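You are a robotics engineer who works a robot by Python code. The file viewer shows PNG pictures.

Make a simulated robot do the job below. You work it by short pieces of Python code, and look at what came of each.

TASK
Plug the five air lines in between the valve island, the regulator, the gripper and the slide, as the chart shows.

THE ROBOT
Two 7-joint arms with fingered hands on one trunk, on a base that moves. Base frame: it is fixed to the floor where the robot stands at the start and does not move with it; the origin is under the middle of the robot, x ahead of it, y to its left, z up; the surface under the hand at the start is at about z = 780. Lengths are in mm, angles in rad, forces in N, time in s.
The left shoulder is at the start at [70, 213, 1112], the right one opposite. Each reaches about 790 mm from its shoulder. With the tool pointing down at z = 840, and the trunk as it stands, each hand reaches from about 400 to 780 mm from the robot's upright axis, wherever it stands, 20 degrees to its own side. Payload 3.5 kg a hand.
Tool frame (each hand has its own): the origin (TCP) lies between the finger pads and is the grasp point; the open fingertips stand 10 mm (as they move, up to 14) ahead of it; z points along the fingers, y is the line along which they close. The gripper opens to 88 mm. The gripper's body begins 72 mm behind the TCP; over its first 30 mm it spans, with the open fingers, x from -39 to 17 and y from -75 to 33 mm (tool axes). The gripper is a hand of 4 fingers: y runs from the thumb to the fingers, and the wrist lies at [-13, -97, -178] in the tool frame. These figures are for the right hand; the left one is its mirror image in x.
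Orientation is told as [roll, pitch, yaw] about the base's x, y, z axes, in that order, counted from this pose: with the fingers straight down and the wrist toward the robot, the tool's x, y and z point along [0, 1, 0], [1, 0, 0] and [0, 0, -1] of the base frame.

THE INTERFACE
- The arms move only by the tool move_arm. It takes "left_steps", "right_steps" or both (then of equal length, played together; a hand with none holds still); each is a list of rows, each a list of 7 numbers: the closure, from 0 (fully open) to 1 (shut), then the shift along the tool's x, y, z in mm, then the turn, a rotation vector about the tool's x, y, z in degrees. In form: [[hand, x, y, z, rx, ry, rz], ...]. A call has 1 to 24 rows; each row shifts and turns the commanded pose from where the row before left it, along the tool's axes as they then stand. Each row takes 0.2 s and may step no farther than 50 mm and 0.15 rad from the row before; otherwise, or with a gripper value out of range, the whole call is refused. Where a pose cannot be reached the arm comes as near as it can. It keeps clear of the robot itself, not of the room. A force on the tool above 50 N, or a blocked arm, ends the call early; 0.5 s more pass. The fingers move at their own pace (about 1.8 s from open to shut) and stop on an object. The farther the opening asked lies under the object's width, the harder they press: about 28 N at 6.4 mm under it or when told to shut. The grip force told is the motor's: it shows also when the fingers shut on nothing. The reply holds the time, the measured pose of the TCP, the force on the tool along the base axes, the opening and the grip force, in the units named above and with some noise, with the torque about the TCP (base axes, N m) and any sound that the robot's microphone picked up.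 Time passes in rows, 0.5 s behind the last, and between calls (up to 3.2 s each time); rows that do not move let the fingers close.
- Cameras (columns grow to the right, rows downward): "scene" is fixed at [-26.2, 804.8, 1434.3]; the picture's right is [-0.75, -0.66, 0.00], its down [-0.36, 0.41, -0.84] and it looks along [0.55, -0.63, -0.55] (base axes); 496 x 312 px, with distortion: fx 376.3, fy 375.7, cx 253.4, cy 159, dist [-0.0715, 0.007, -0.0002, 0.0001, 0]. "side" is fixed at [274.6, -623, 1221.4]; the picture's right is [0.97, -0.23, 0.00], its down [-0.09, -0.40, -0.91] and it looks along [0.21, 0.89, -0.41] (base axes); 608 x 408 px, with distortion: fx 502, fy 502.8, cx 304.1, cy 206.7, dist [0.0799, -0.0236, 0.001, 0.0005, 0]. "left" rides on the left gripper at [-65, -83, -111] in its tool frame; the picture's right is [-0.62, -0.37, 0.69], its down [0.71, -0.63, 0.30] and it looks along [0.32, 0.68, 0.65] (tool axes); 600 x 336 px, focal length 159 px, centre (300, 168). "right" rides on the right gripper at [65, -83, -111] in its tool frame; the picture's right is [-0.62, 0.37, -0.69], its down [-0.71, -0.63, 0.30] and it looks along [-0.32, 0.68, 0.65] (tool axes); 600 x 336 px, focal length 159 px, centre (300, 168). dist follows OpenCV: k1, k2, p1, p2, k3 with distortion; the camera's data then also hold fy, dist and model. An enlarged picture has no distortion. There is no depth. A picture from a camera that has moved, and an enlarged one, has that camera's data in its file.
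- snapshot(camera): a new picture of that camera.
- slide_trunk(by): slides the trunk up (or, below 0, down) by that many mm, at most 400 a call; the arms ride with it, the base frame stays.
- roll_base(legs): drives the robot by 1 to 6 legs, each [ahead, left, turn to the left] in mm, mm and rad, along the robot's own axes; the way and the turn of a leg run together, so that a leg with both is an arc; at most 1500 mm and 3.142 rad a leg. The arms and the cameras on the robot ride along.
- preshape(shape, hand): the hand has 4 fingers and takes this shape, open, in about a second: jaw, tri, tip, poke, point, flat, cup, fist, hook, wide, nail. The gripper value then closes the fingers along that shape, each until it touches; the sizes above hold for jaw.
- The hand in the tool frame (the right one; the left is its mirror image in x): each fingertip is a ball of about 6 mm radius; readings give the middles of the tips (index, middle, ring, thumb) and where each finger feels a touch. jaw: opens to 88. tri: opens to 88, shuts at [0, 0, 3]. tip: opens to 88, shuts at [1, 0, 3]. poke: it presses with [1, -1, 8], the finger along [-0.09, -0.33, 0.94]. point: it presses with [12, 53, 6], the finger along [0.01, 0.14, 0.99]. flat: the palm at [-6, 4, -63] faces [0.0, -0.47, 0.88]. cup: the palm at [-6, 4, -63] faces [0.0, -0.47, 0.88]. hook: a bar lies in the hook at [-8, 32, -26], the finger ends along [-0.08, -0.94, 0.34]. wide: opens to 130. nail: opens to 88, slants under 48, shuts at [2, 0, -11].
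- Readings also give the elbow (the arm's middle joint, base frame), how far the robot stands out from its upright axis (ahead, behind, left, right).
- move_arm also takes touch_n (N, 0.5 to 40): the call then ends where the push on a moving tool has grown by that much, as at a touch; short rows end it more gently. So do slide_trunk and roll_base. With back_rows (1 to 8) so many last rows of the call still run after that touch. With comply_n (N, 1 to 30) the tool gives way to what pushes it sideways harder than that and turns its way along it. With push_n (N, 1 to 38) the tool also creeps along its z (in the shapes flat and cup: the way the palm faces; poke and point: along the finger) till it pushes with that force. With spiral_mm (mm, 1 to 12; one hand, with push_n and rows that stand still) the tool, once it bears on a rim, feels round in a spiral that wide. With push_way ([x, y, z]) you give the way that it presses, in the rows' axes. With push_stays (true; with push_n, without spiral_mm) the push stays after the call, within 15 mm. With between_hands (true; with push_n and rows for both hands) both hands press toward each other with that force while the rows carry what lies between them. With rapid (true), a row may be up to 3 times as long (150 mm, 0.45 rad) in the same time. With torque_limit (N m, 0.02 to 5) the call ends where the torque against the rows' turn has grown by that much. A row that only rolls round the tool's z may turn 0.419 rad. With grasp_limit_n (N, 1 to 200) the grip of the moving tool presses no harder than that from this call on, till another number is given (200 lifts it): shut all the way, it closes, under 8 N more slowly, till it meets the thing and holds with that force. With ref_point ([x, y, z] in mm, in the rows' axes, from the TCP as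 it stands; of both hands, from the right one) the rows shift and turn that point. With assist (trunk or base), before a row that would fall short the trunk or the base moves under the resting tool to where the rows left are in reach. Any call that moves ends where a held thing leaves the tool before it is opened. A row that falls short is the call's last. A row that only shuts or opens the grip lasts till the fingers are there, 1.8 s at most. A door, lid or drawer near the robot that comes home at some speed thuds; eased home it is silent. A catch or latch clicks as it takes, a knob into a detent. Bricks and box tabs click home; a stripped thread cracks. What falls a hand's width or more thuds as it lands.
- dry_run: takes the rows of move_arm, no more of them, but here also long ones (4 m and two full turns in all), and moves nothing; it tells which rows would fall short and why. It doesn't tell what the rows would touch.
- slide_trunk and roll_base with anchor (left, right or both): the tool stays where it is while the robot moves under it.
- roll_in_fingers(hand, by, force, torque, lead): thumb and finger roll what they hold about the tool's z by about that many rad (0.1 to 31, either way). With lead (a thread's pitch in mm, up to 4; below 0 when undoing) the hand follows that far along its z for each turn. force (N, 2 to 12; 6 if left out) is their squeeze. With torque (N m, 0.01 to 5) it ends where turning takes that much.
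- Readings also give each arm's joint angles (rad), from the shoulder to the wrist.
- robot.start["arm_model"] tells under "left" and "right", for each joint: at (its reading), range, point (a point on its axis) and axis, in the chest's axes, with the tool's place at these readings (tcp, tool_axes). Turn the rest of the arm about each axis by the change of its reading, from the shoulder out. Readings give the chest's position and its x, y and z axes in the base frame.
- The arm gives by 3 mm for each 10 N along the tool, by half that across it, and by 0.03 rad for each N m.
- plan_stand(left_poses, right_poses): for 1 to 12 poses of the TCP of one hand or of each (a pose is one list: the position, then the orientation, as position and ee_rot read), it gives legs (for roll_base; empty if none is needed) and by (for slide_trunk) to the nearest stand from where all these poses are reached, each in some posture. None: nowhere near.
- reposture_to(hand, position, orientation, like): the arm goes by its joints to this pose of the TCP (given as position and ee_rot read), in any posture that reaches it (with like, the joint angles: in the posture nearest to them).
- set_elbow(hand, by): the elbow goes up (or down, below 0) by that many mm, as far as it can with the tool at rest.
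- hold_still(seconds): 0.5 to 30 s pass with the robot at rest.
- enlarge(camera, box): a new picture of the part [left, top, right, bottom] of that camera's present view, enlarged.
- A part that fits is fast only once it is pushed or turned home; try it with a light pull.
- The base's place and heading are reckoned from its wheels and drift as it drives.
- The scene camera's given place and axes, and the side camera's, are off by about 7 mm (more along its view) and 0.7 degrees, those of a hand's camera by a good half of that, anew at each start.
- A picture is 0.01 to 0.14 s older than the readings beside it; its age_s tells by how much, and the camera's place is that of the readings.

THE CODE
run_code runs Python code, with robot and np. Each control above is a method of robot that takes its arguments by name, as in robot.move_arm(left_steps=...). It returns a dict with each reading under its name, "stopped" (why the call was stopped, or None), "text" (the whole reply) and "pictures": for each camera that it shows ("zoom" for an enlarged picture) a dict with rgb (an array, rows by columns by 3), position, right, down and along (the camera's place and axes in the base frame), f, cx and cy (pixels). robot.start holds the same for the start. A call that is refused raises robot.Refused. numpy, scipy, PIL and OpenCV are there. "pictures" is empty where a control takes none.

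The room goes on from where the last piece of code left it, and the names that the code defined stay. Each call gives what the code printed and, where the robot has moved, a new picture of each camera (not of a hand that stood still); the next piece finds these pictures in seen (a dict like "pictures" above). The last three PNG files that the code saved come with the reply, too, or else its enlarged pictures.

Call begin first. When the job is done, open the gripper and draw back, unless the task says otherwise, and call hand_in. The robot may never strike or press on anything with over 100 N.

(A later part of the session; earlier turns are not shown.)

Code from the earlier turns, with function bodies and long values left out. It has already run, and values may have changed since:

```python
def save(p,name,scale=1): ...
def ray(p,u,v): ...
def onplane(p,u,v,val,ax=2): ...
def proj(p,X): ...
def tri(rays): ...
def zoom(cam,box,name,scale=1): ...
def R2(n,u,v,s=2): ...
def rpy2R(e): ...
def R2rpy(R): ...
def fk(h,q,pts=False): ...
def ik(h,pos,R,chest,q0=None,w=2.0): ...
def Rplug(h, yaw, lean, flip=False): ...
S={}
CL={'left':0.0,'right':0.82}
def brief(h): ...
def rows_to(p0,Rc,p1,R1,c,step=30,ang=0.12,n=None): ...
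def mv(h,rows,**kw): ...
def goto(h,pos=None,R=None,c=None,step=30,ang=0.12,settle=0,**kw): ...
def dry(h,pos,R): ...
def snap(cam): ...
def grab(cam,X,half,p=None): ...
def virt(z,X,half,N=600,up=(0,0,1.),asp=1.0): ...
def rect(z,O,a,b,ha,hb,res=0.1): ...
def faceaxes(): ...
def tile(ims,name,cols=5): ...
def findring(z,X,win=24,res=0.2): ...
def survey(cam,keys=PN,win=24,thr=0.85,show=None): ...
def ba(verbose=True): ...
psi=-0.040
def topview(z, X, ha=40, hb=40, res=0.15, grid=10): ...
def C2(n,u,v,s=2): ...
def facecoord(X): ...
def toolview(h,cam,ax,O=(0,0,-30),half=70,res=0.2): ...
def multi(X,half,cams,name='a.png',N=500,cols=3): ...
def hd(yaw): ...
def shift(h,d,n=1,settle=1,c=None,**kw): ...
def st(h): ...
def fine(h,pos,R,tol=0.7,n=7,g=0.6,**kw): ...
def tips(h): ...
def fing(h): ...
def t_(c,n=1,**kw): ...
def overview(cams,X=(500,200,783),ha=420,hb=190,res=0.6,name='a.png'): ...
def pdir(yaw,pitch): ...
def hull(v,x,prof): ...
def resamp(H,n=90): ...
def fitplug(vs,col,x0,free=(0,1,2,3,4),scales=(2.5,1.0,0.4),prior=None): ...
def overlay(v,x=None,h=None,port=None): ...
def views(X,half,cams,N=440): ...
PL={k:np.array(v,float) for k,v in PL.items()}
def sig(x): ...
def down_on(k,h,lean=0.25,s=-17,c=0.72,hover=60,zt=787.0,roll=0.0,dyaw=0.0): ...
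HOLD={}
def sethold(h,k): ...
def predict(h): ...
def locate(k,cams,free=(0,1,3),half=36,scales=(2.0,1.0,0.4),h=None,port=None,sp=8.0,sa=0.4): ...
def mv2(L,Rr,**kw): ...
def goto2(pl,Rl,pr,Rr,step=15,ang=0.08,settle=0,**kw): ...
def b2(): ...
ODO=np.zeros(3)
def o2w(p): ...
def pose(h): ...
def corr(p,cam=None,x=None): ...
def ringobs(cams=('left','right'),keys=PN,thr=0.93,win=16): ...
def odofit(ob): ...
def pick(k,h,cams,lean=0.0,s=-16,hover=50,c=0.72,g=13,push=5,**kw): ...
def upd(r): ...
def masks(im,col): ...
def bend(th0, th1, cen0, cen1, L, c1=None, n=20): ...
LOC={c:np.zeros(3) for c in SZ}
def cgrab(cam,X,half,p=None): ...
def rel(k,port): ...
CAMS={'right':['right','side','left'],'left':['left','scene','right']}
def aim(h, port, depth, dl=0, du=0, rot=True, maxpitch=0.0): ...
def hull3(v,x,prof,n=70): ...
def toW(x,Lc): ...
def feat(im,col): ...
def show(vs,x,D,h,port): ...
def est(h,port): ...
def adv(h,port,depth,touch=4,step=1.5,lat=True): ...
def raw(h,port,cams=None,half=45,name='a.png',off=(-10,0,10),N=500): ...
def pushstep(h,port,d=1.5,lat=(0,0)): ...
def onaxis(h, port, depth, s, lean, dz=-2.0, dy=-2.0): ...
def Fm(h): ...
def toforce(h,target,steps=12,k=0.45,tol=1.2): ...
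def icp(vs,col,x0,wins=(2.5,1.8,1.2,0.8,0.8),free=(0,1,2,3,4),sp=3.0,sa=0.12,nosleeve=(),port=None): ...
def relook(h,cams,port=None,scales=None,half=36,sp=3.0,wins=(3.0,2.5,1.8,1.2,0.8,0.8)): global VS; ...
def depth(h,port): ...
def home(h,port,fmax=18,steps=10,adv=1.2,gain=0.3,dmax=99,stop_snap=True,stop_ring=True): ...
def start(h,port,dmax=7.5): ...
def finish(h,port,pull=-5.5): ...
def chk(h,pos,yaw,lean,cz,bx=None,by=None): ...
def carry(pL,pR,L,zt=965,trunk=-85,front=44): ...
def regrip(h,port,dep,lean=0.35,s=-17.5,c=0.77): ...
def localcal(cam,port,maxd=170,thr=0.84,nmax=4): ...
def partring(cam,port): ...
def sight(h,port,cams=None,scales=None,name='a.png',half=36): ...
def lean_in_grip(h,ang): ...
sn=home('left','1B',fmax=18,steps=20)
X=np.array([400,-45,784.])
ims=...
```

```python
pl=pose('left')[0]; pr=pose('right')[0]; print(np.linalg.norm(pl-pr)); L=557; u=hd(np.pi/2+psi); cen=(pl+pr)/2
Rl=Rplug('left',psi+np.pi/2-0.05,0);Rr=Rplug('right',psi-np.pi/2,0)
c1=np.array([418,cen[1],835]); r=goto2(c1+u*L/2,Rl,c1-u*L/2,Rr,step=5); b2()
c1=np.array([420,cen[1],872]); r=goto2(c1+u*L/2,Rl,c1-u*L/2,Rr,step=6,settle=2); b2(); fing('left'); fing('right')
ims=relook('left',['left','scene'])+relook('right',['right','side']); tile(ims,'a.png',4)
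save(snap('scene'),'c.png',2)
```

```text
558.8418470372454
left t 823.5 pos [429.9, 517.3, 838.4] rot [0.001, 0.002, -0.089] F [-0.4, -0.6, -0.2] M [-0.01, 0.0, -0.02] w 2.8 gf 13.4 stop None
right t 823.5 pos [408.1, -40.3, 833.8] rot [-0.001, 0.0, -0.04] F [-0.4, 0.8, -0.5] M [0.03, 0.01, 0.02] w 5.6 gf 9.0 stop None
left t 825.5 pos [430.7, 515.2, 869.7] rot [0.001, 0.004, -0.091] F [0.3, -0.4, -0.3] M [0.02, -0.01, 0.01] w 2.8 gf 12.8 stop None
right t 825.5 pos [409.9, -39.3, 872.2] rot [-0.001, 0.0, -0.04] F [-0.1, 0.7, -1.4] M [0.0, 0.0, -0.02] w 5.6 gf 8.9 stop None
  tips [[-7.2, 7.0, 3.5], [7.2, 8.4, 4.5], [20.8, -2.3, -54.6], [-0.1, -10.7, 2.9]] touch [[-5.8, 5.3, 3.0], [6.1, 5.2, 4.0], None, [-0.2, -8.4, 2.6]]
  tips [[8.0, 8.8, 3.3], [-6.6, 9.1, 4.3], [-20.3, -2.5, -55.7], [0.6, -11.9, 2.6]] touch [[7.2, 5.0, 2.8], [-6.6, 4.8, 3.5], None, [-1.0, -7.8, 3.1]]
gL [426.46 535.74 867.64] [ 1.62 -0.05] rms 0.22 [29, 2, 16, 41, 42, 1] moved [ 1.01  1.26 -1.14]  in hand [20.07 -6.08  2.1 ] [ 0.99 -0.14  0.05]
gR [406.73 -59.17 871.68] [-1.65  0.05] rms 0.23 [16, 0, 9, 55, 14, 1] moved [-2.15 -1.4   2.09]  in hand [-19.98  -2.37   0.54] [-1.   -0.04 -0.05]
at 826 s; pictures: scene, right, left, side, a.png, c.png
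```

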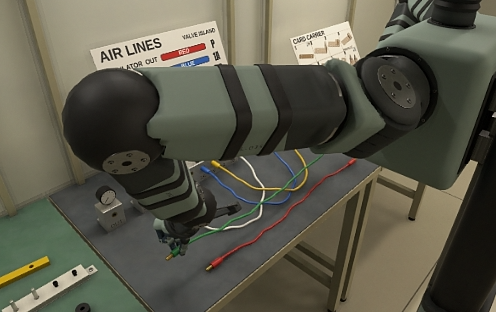

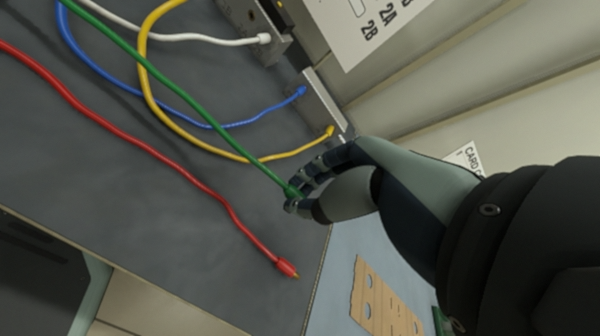

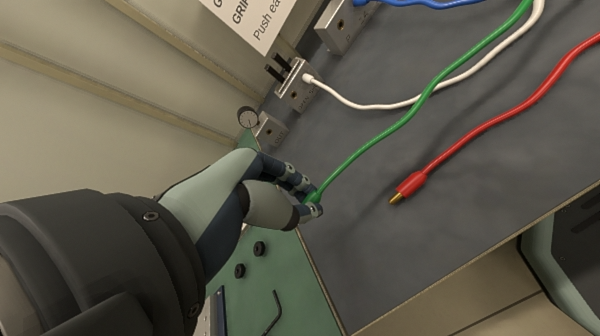

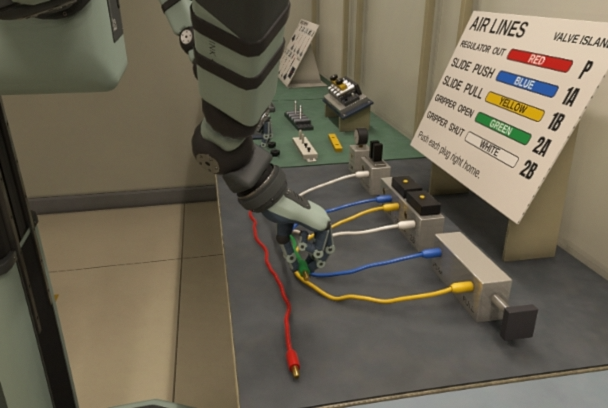

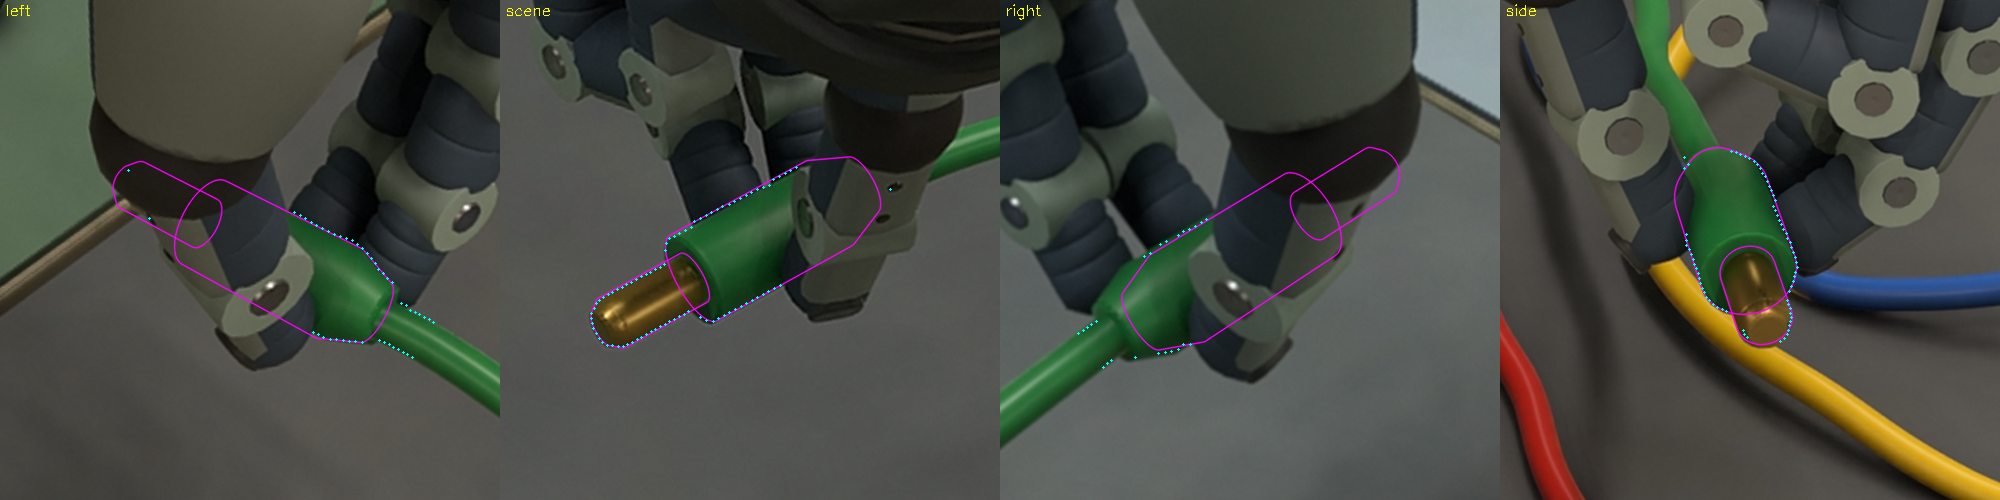

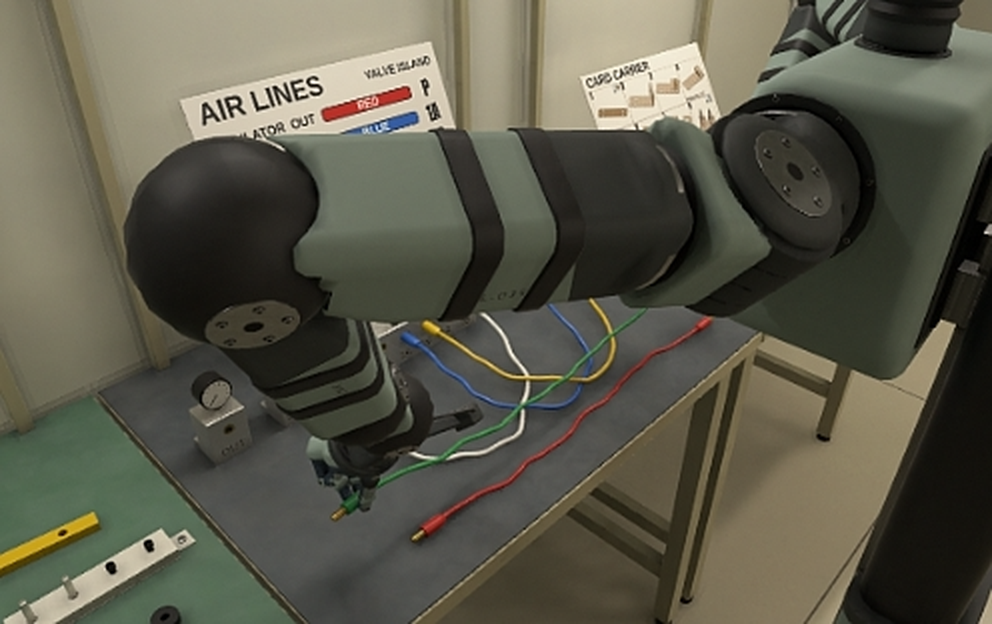

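```python
print(CAMS, LOC, CL, ODO if 'ODO' in globals() else None)
overview(['side','scene']); b2()
```

```text
{'right': ['right', 'side', 'left'], 'left': ['left', 'scene', 'right']} {'scene': array([-0.,  0.,  0.]), 'side': array([-0.06,  0.1 ,  0.07]), 'left': array([0., 0., 0.]), 'right': array([0., 0., 0.])} {'left': 1.0, 'right': 1.0} [0. 0. 0.]
left t 825.5 pos [430.7, 515.2, 869.7] rot [0.001, 0.004, -0.091] F [0.3, -0.4, -0.3] M [0.02, -0.01, 0.01] w 2.8 gf 12.8 stop None
right t 825.5 pos [409.9, -39.3, 872.2] rot [-0.001, 0.0, -0.04] F [-0.1, 0.7, -1.4] M [0.0, 0.0, -0.02] w 5.6 gf 8.9 stop None
at 826 s; pictures: a.png
```

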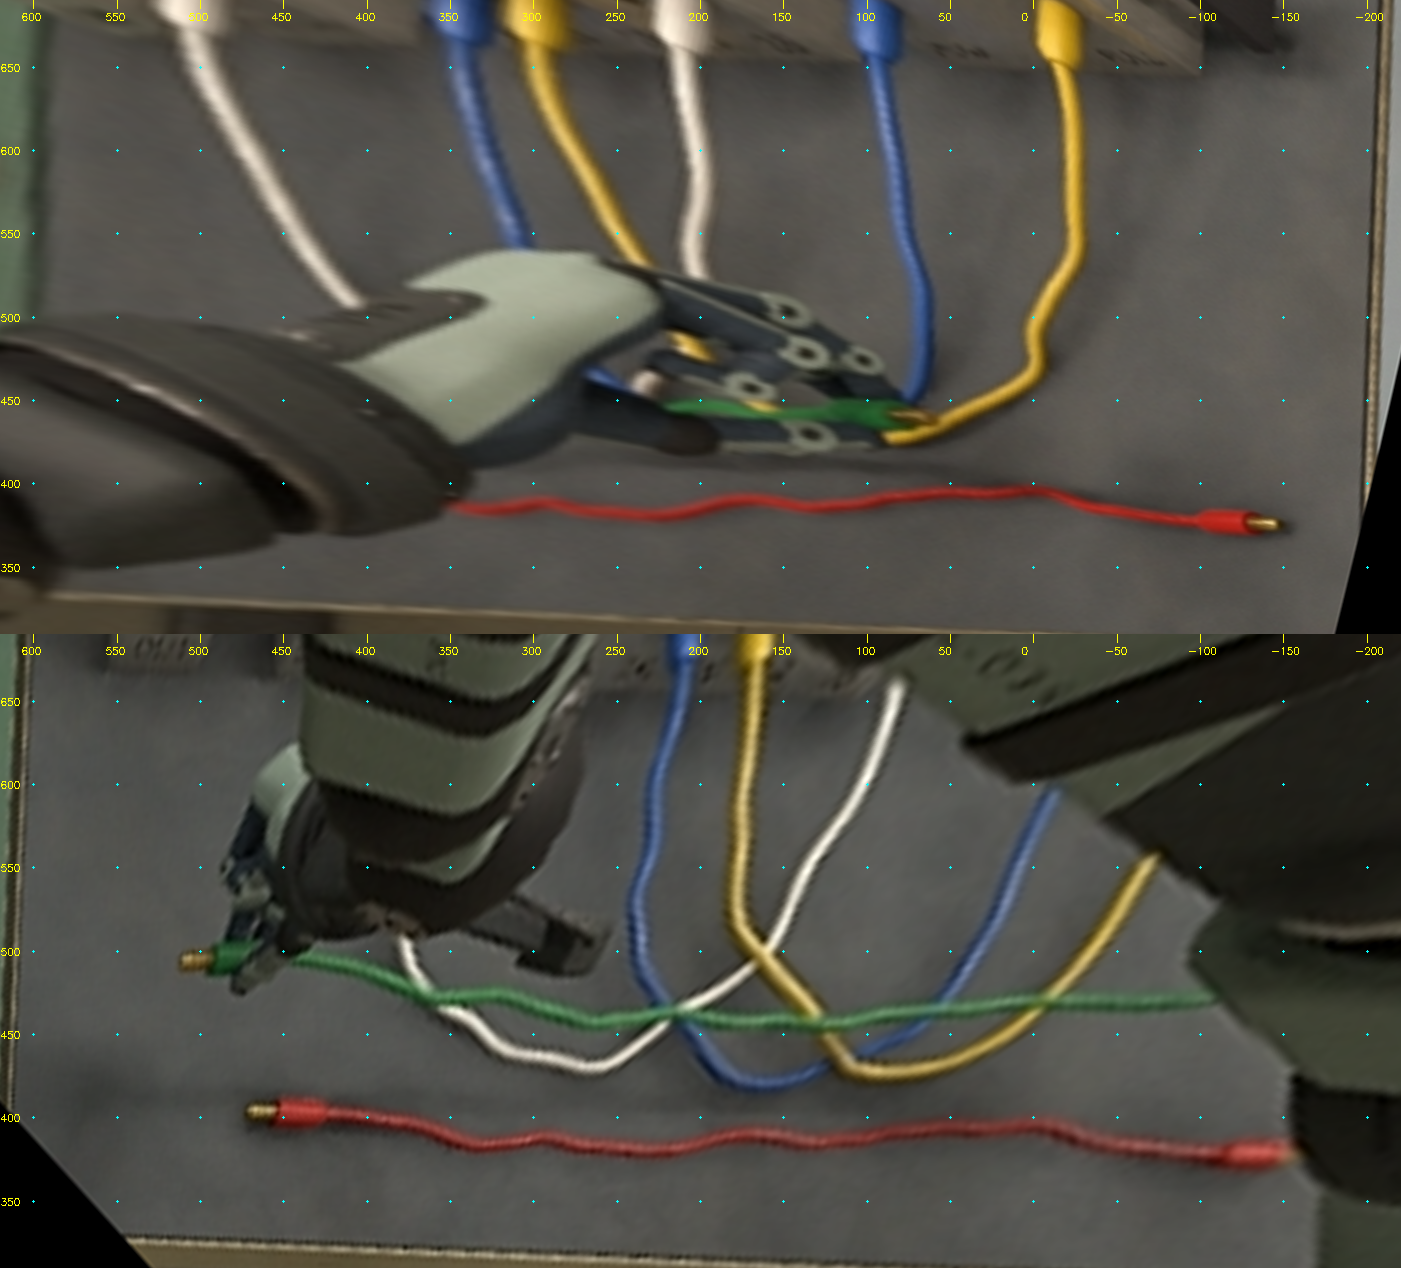

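```python
mv('right',[[1,0,0,0,0,0,0]]*4,grasp_limit_n=13); b2(); fing('right'); fing('left')
HOLD['right']=('gR',np.array([-17.5,-1.5,2.6]),np.array([-1.,-0.02,-0.03]))
ims=relook('right',['right','side'])+relook('left',['left','scene'])
tile(ims,'a.png',2)
```

```text
left t 826.4 pos [430.6, 515.2, 869.6] rot [0.001, 0.004, -0.089] F [-0.3, -1.0, -0.3] M [0.0, -0.01, -0.01] w 2.8 gf 13.0 stop None
right t 826.4 pos [410.1, -39.5, 872.7] rot [-0.001, 0.0, -0.04] F [0.5, 0.7, -0.7] M [0.03, 0.01, -0.01] w 5.6 gf 9.2 stop None
  tips [[8.0, 8.8, 3.3], [-6.6, 9.1, 4.3], [-20.3, -2.5, -55.7], [0.6, -11.9, 2.6]] touch [[7.9, 5.2, 3.0], [-6.5, 5.4, 2.7], None, [-0.4, -8.5, 2.7]]
  tips [[-7.2, 7.0, 3.5], [7.2, 8.4, 4.5], [20.8, -2.3, -54.6], [-0.1, -10.7, 2.9]] touch [[-5.8, 6.6, 3.4], [5.4, 5.4, 3.6], None, [0.2, -7.9, 3.0]]
gR [407.09 -59.06 871.9 ] [-1.65  0.04] rms 0.24 [16, 0, 9, 55, 14, 1] moved [-0.81 -2.14  1.78]  in hand [-19.67  -2.23   0.82] [-1.   -0.04 -0.04]
gL [426.4  535.72 867.44] [ 1.61 -0.05] rms 0.23 [29, 2, 16, 40, 42, 0] moved [ 0.08 -0.01 -0.1 ]  in hand [20.06 -6.    2.21] [ 0.99 -0.13  0.05]
at 826 s; pictures: scene, side, a.png
```

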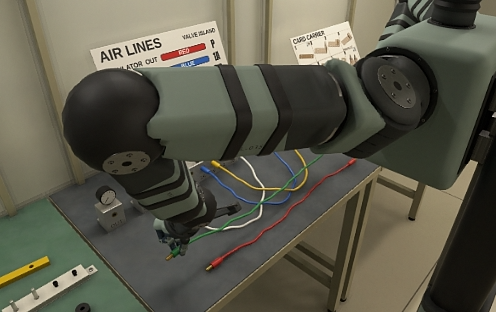

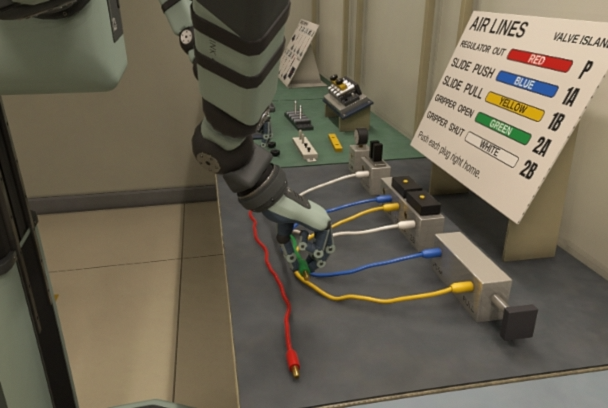

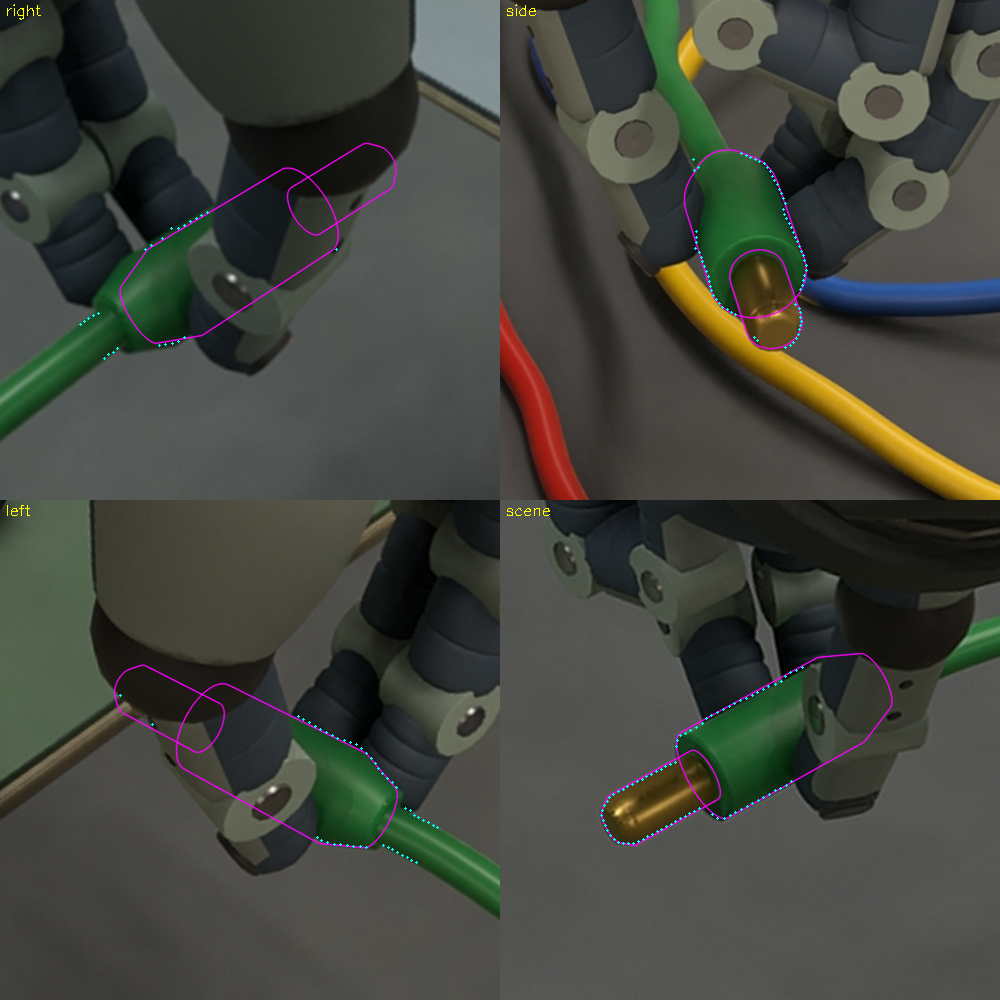

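```python
carry('OPEN','2A',L,front=47); fing('left'); fing('right')
```

```text
left t 835.5 pos [618.7, 433.0, 964.3] rot [0.0, -0.003, -1.606] F [-1.3, 0.4, 0.3] M [-0.02, -0.01, 0.04] w 2.8 gf 12.7 stop None
right t 835.5 pos [608.6, 172.1, 965.1] rot [0.001, -0.008, 1.525] F [0.7, 0.7, -0.7] M [0.0, 0.02, 0.01] w 6.0 gf 9.0 stop None
None [67.7, 198.0, 1156.2]
left t 840.5 pos [616.8, 431.5, 826.3] rot [0.005, 0.004, -1.616] F [0.3, -0.4, -0.8] M [-0.01, 0.0, -0.01] w 2.8 gf 13.0 stop None
right t 840.5 pos [607.3, 173.2, 827.6] rot [-0.004, 0.0, 1.576] F [0.0, -0.3, -0.7] M [-0.03, 0.0, 0.02] w 5.4 gf 9.2 stop None
  tips [[-6.0, 6.4, 3.3], [7.2, 8.4, 4.5], [20.8, -2.3, -54.6], [-0.1, -10.7, 2.9]] touch [[-5.6, 5.4, 3.0], [6.4, 5.4, 4.3], None, [0.3, -8.2, 3.1]]
  tips [[7.9, 9.3, 4.0], [-8.8, 9.4, 3.7], [-20.3, -2.5, -55.7], [-0.7, -12.2, 2.3]] touch [[5.8, 5.1, 3.0], [-6.4, 4.5, 2.8], None, [-1.7, -7.9, 2.9]]
at 840 s; pictures: scene, right, left, side, c.png
```

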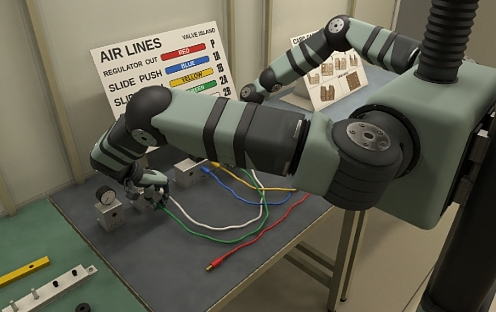

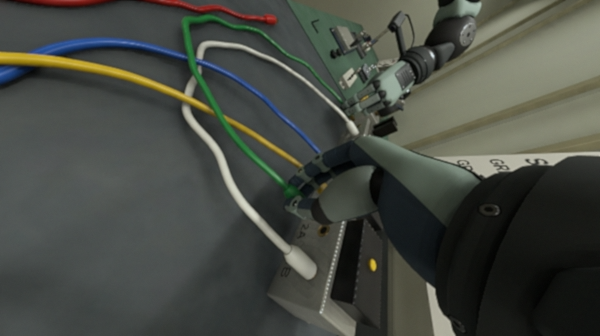

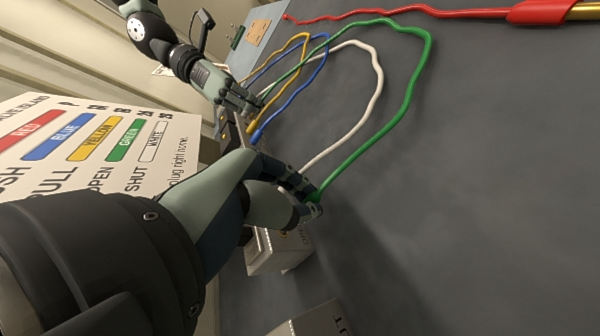

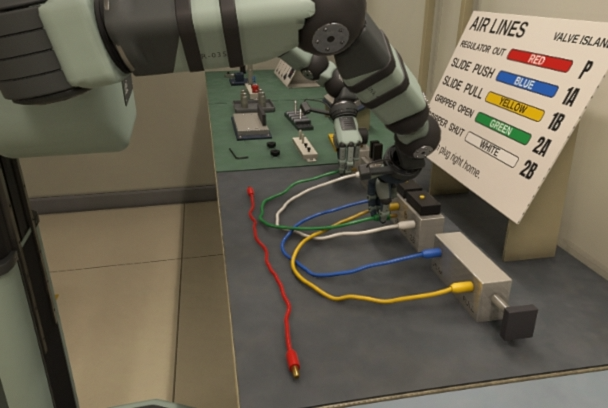

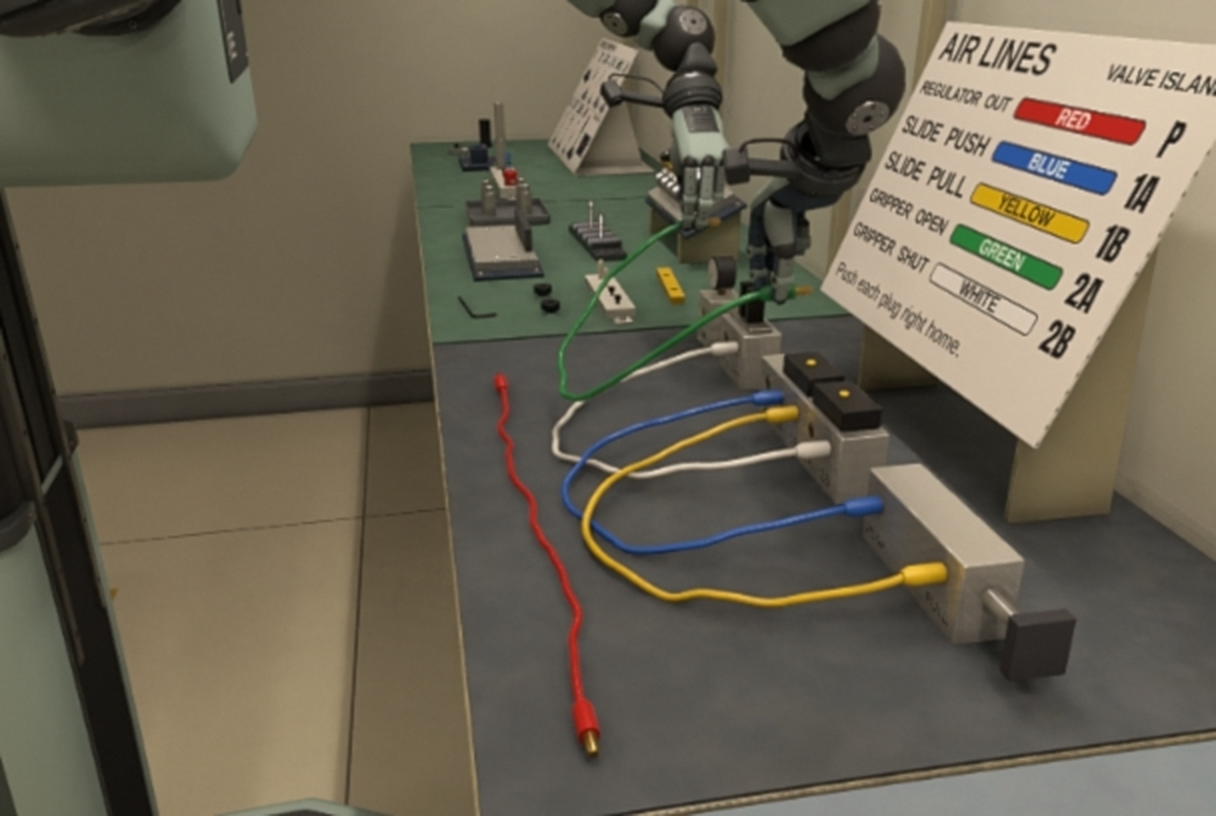

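```python
sight('right','2A',name='a.png'); sight('left','OPEN',name='b.png')
```

```text
loc right [ 0.88 -1.11  0.08] [('2A', 0.89, [0.9, -1.1, 0.1])]
  loc side [ 0. -0.  0.] [('2A', 0.85, [0.0, -0.0, 0.0])]
  loc left [0. 0. 0.] []
    partial ring left (array([-1.13, -0.24, -0.28]), 66)
gR [623.41 172.98 824.54] [-0.01  0.02] rms 0.20 [33, 0, 17, 34, 41, 16, 44, 20] moved [-3.57  1.91 -2.32]  in hand [-16.1   -0.3    3.13] [-1.   -0.01 -0.01]
  gR tip vs 2A: depth -14.8 left 3.2 up -0.7  yaw 0.032 pitch 0.016
  loc left [0. 0. 0.] []
    partial ring left (array([-0.85, -0.59, -0.38]), 39)
  loc scene [-0.  0. -0.] [('OUT', 0.97, [-0.0, 0.0, -0.0]), ('P', 0.96, [-0.0, 0.0, 0.0])]
  loc right [0. 0. 0.] []
    partial ring right (array([ 2.16, -0.87, -0.29]), 58)
gL [634.6  436.43 823.44] [ 0.03 -0.12] rms 0.29 [29, 0, 14, 33, 0, 6, 40, 6] moved [-2.52 -0.17 -0.78]  in hand [17.55 -5.72  2.97] [ 0.99 -0.07  0.12]
  gL tip vs OPEN: depth -14.4 left 3.0 up -3.5  yaw 0.070 pitch -0.118
at 840 s; pictures: a.png, b.png
```

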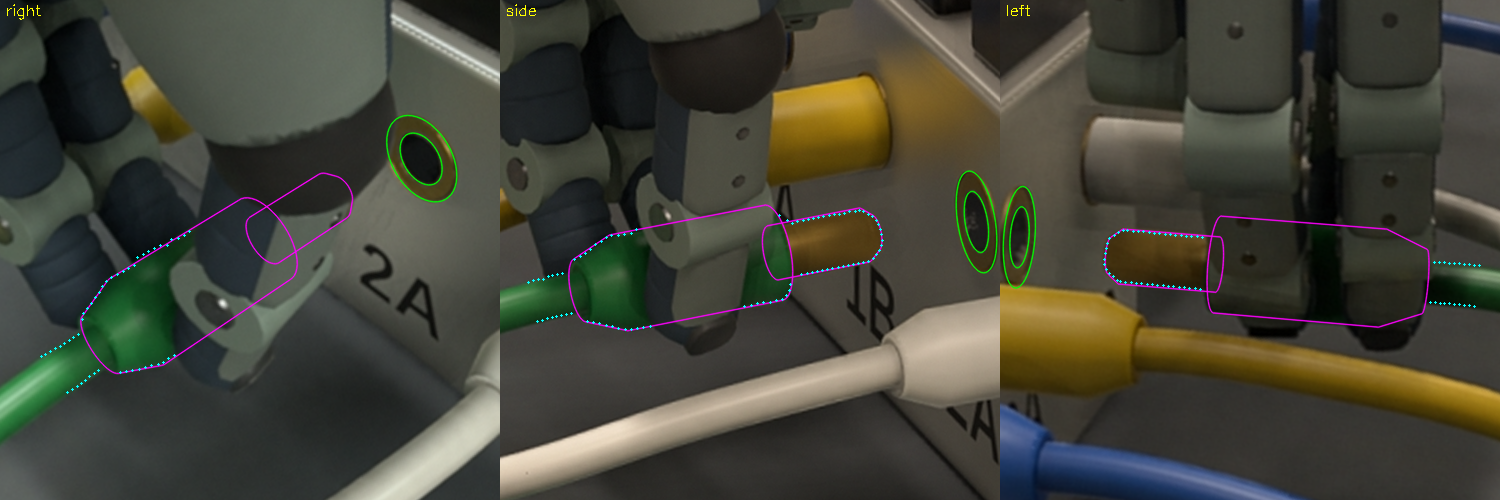

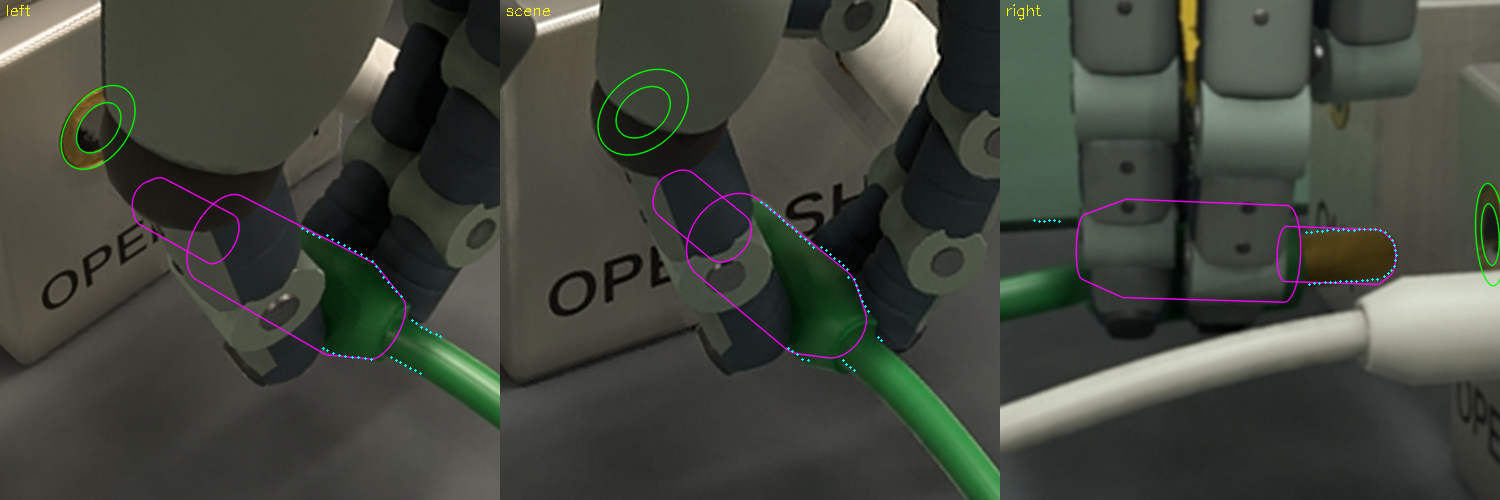

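```python
h,port='right','2A'
p,R=aim(h,port,-5); goto(h,p,R,step=4,touch_n=3); fine(h,p,R,tol=0.6); brief(h); fing(h); sight(h,port)
```

```text
right t 842.4 pos [617.1, 170.7, 828.5] rot [0.0, 0.001, 1.548] F [0.3, -0.1, 0.0] M [-0.03, -0.02, 0.01] w 5.4 gf 9.3 stop None
  tips [[7.9, 9.3, 4.0], [-8.8, 9.4, 3.7], [-20.3, -2.5, -55.7], [0.0, -12.7, 2.4]] touch [[7.4, 4.7, 2.8], [-6.7, 5.0, 3.2], None, [-1.3, -8.5, 2.8]]
  loc right [0. 0. 0.] []
    partial ring right (array([-0.07, -0.28, -0.28]), 23)
  loc side [ 0. -0.  0.] []
  loc left [0. 0. 0.] []
    partial ring left (array([-1.24, -0.28, -0.24]), 66)
gR [634.16 168.38 824.76] [-0.05  0.02] rms 0.21 [33, 0, 17, 36, 42, 16, 41, 18] moved [ 0.97 -1.65 -0.62]  in hand [-17.11  -1.93   3.75] [-1.   -0.03 -0.02]
  gR tip vs 2A: depth -3.9 left -1.7 up -0.4  yaw -0.010 pitch 0.019
at 842 s; pictures: scene, right, side, a.png
```

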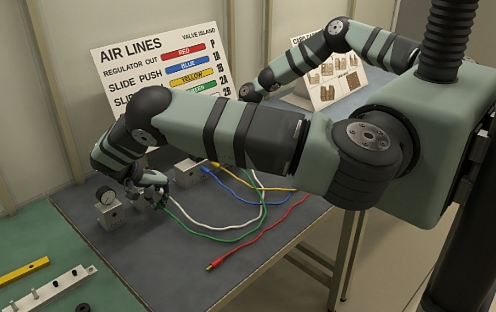

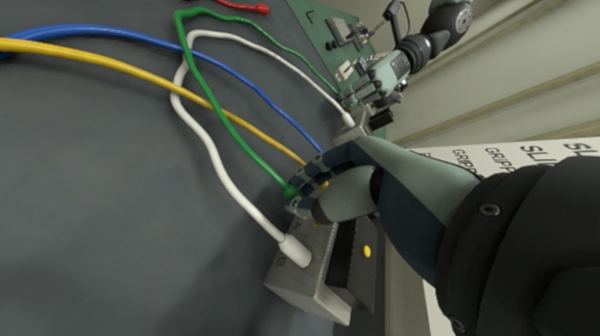

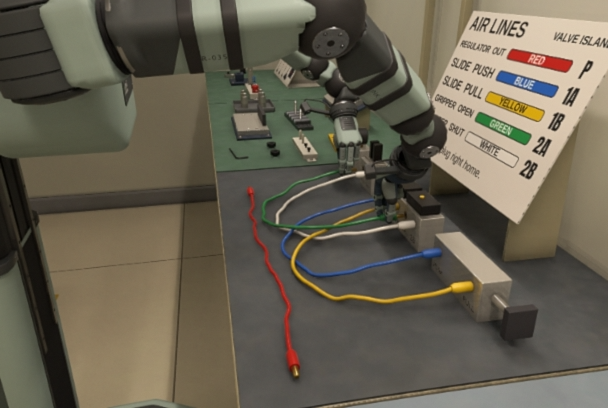

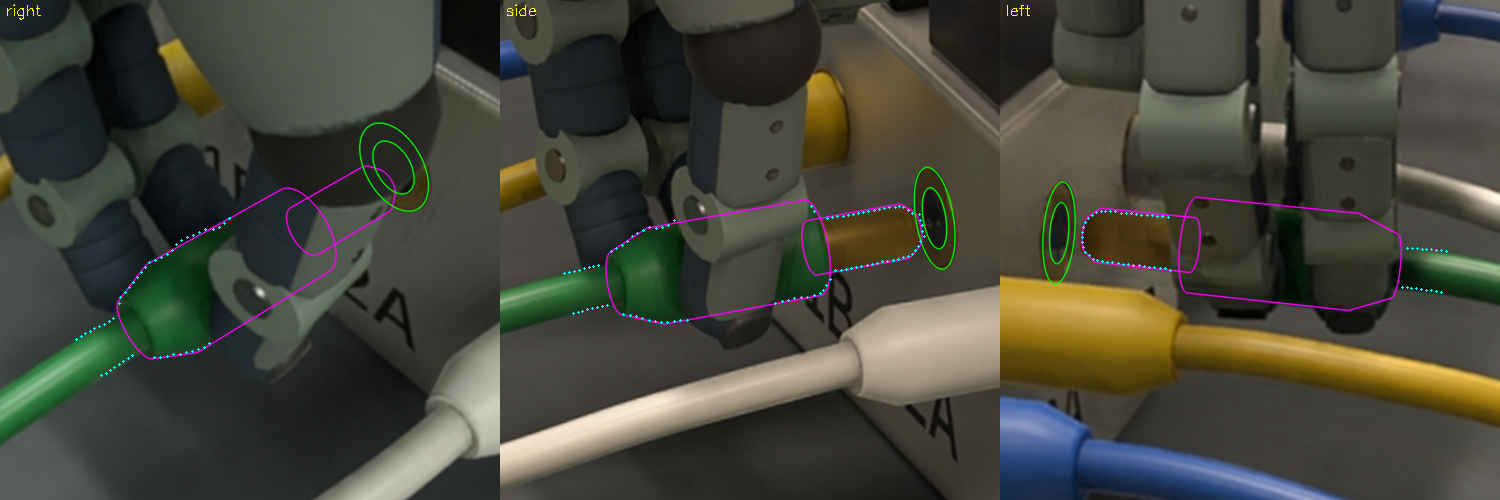

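```python
k,o,d=HOLD[h]; HOLD[h]=(k,np.array([o[0],-1.5,3.5]),d)
ok=start(h,port,dmax=7.5); fing(h); e=sight(h,port)
```

```text
gR tip vs 2A: depth -3.0 left -0.1 up -0.2  yaw -0.010 pitch 0.019
right t 844.8 pos [623.9, 172.2, 828.2] rot [0.0, 0.001, 1.548] F [-0.3, 0.8, -0.4] M [-0.03, 0.02, 0.0] w 4.7 gf 8.7 stop None
  gR tip vs 2A: depth 2.9 left 0.5 up -0.4  yaw -0.010 pitch 0.019
d 1.2 lat [ 0. -0.] -> F [1.5 0.6 0.2] pos [626.3, 170.8, 828.5] depth 5.3 gf 9.2 w 4.7 ring None
d 1.2 lat [0. 0.] -> F [ 2.5  1.  -0.3] pos [624.6, 170.6, 827.3] depth 3.6 gf 12.6 w 6.0 ring None
d 1.2 lat [ 0.3 -0.1] -> F [ 3.5  0.7 -0.2] pos [627.3, 171.1, 828.9] depth 6.3 gf 12.8 w 6.0 ring None
d 1.2 lat [ 0. -0.] -> F [ 3.6  0.7 -0.1] pos [629.2, 170.1, 828.3] depth 8.3 gf 13.0 w 6.0 ring None
  tips [[7.9, 9.0, 3.4], [-7.1, 9.1, 3.0], [-20.3, -2.5, -55.7], [-1.0, -12.3, 1.9]] touch [[6.4, 5.3, 2.9], [-7.5, 5.3, 2.8], None, [-0.9, -6.8, 2.5]]
  loc right [0. 0. 0.] []
  loc side [ 0. -0.  0.] []
  loc left [0. 0. 0.] []
    partial ring left (array([-1.28, -0.3 , -0.23]), 62)
gR [645.86 169.71 825.2 ] [-0.03  0.02] rms 0.18 [33, 0, 17, 35, 11, 16, 5, 18] moved [-0.4   1.51  0.41]  in hand [-16.67  -0.     3.09] [-1.   -0.01 -0.02]
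  gR tip vs 2A: depth 7.8 left 0.5 up 0.1  yaw 0.011 pitch 0.024
at 849 s; pictures: scene, right, side, a.png
```

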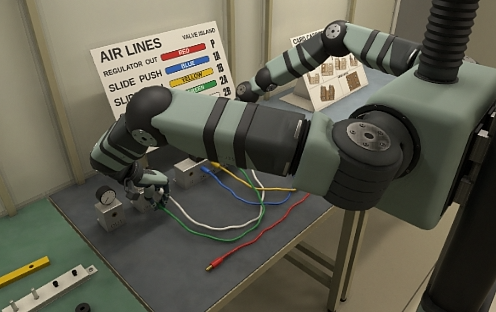

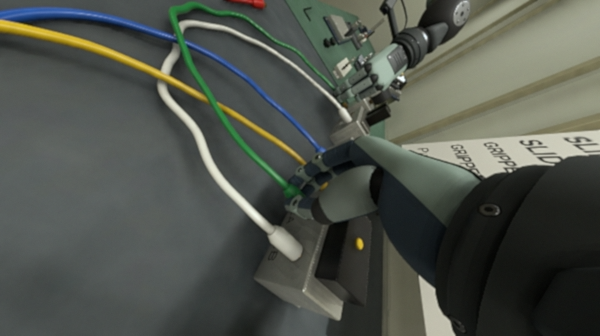

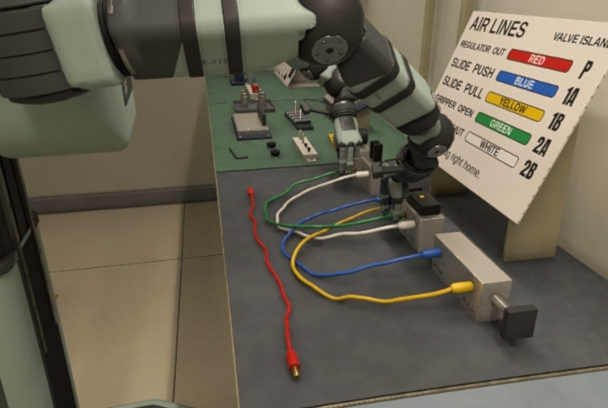

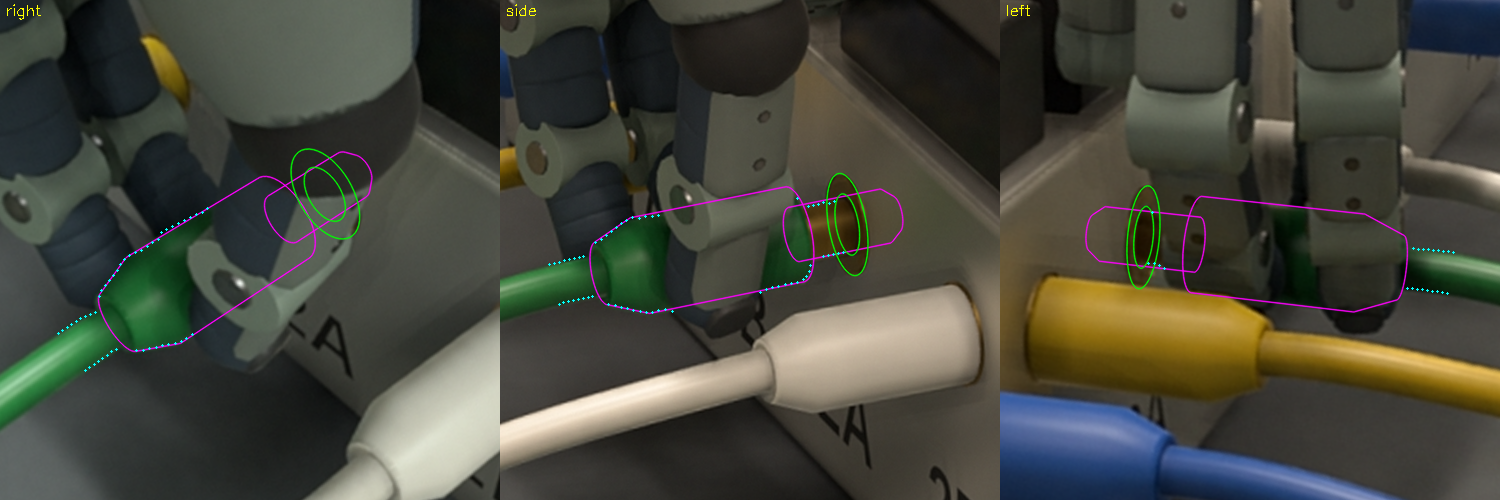

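```python
regrip(h,port,7.8); raw(h,port)
```

```text
force [ 1.1  0.2 -0.7] pos [629.4, 171.4, 828.3]
right t 853.2 pos [629.5, 171.2, 828.2] rot [0.0, 0.001, 1.548] F [-0.1, -0.3, -0.1] M [-0.02, -0.01, 0.0] w 18.4 gf 0.1 stop None
  tips [[7.3, 15.3, 3.5], [-6.6, 16.1, 3.3], [-21.1, -5.3, -47.1], [0.2, -17.1, 3.7]] touch None
right t 857.0 pos [626.5, 170.9, 828.3] rot [-0.351, 0.002, 1.53] F [-1.0, 0.7, -0.4] M [0.02, -0.02, 0.0] w 18.4 gf 0.1 stop None
  tips [[7.3, 15.3, 3.5], [-6.6, 16.1, 3.3], [-21.1, -5.3, -47.1], [0.2, -17.1, 3.7]] touch None
right t 859.9 pos [626.5, 171.3, 826.4] rot [-0.349, 0.002, 1.53] F [-0.7, -1.4, 0.3] M [0.0, 0.0, 0.03] w 6.6 gf 14.9 stop None
  tips [[8.6, 10.1, 2.8], [-7.9, 10.0, 4.2], [-21.0, -3.6, -55.3], [-0.7, -9.9, 3.0]] touch [[7.3, 7.0, 3.6], [-7.5, 5.5, 2.9], None, [-0.3, -5.9, 3.2]]
at 861 s; pictures: scene, right, side, a.png
```

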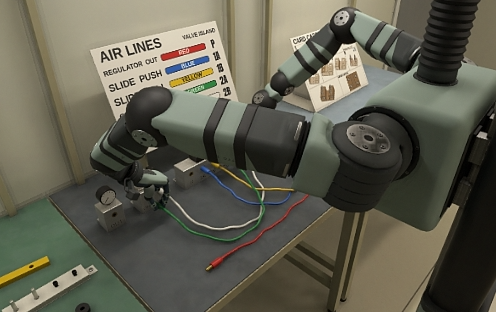

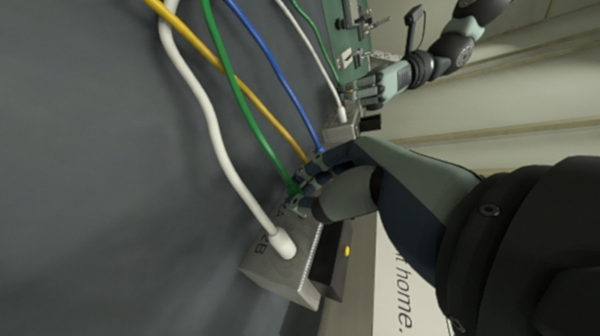

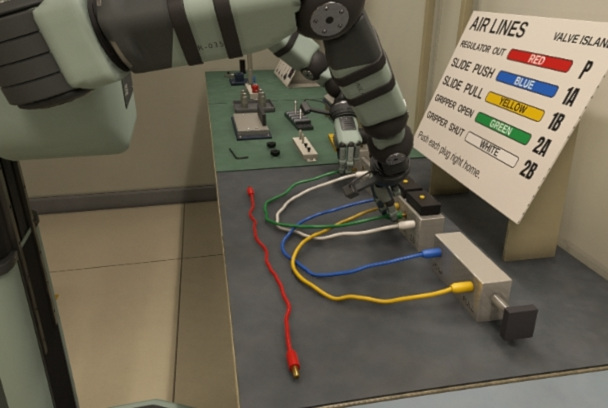

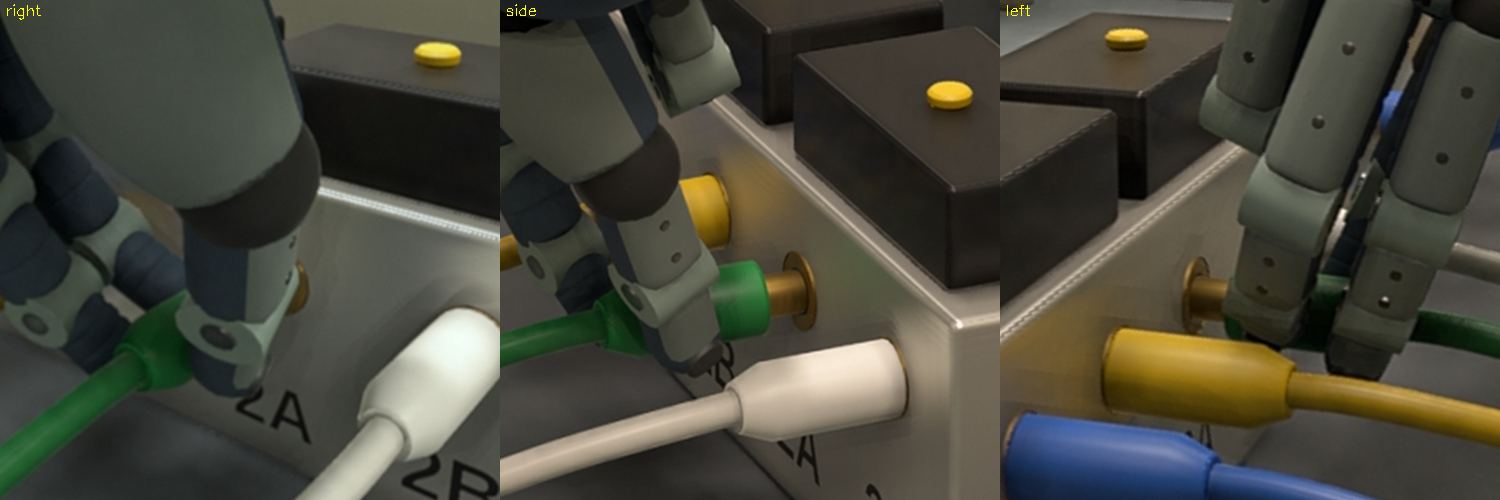

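```python
sn=home(h,port,fmax=18,steps=20); print('snapped',sn)
raw(h,port,name='a.png')
```

```text
d 1.2 lat [0. 0.] -> F [ 1.7  0.  -0.2] pos [628.1, 171.9, 827.6] depth 9.4 gf 15.2 w 6.7 ring None
d 1.2 lat [ 0. -0.] -> F [ 3.6  0.2 -0.5] pos [627.0, 171.9, 827.8] depth 8.3 gf 15.1 w 7.2 ring None
d 1.2 lat [ 0. -0.] -> F [4.5 0.3 0.1] pos [628.5, 171.9, 827.2] depth 9.8 gf 15.1 w 7.0 ring None
d 1.2 lat [0. 0.] -> F [5.1 0.5 0.6] pos [628.8, 171.7, 827.4] depth 10.1 gf 14.8 w 7.1 ring None
d 1.2 lat [0. 0.] -> F [ 6.7 -0.5  0.4] pos [629.0, 171.8, 827.5] depth 10.3 gf 15.5 w 6.5 ring None
d 1.2 lat [-0.  0.] -> F [ 8.6 -0.7  1. ] pos [628.8, 171.2, 826.3] depth 10.1 gf 14.7 w 6.5 ring None
d 1.2 lat [-0.2   0.29] -> F [ 9.7 -0.5  0.6] pos [629.2, 171.0, 826.2] depth 10.5 gf 15.3 w 6.5 ring None
d 1.2 lat [-0.  0.] -> F [10.3 -1.1  0.4] pos [630.3, 170.9, 826.6] depth 11.6 gf 15.1 w 6.8 ring None
d 1.2 lat [-0.32  0.11] -> F [11.4 -1.5  0.4] pos [632.0, 170.3, 826.2] depth 13.3 gf 15.4 w 6.8 ring None
d 1.2 lat [-0.44  0.14] -> F [12.4 -0.4  1. ] pos [632.5, 170.1, 826.0] depth 13.8 gf 15.2 w 7.1 ring None
d 1.2 lat [-0.13  0.3 ] -> F [14.3 -0.9  0.5] pos [633.7, 170.6, 827.2] depth 15.0 gf 14.9 w 7.1 ring None
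  >> heard: snap
d 1.2 lat [-0.27  0.16] -> F [10.5 -0.7  0. ] pos [637.6, 171.1, 828.4] depth 18.9 gf 14.8 w 7.0 ring None
snapped True
at 872 s; pictures: scene, right, side, a.png
```

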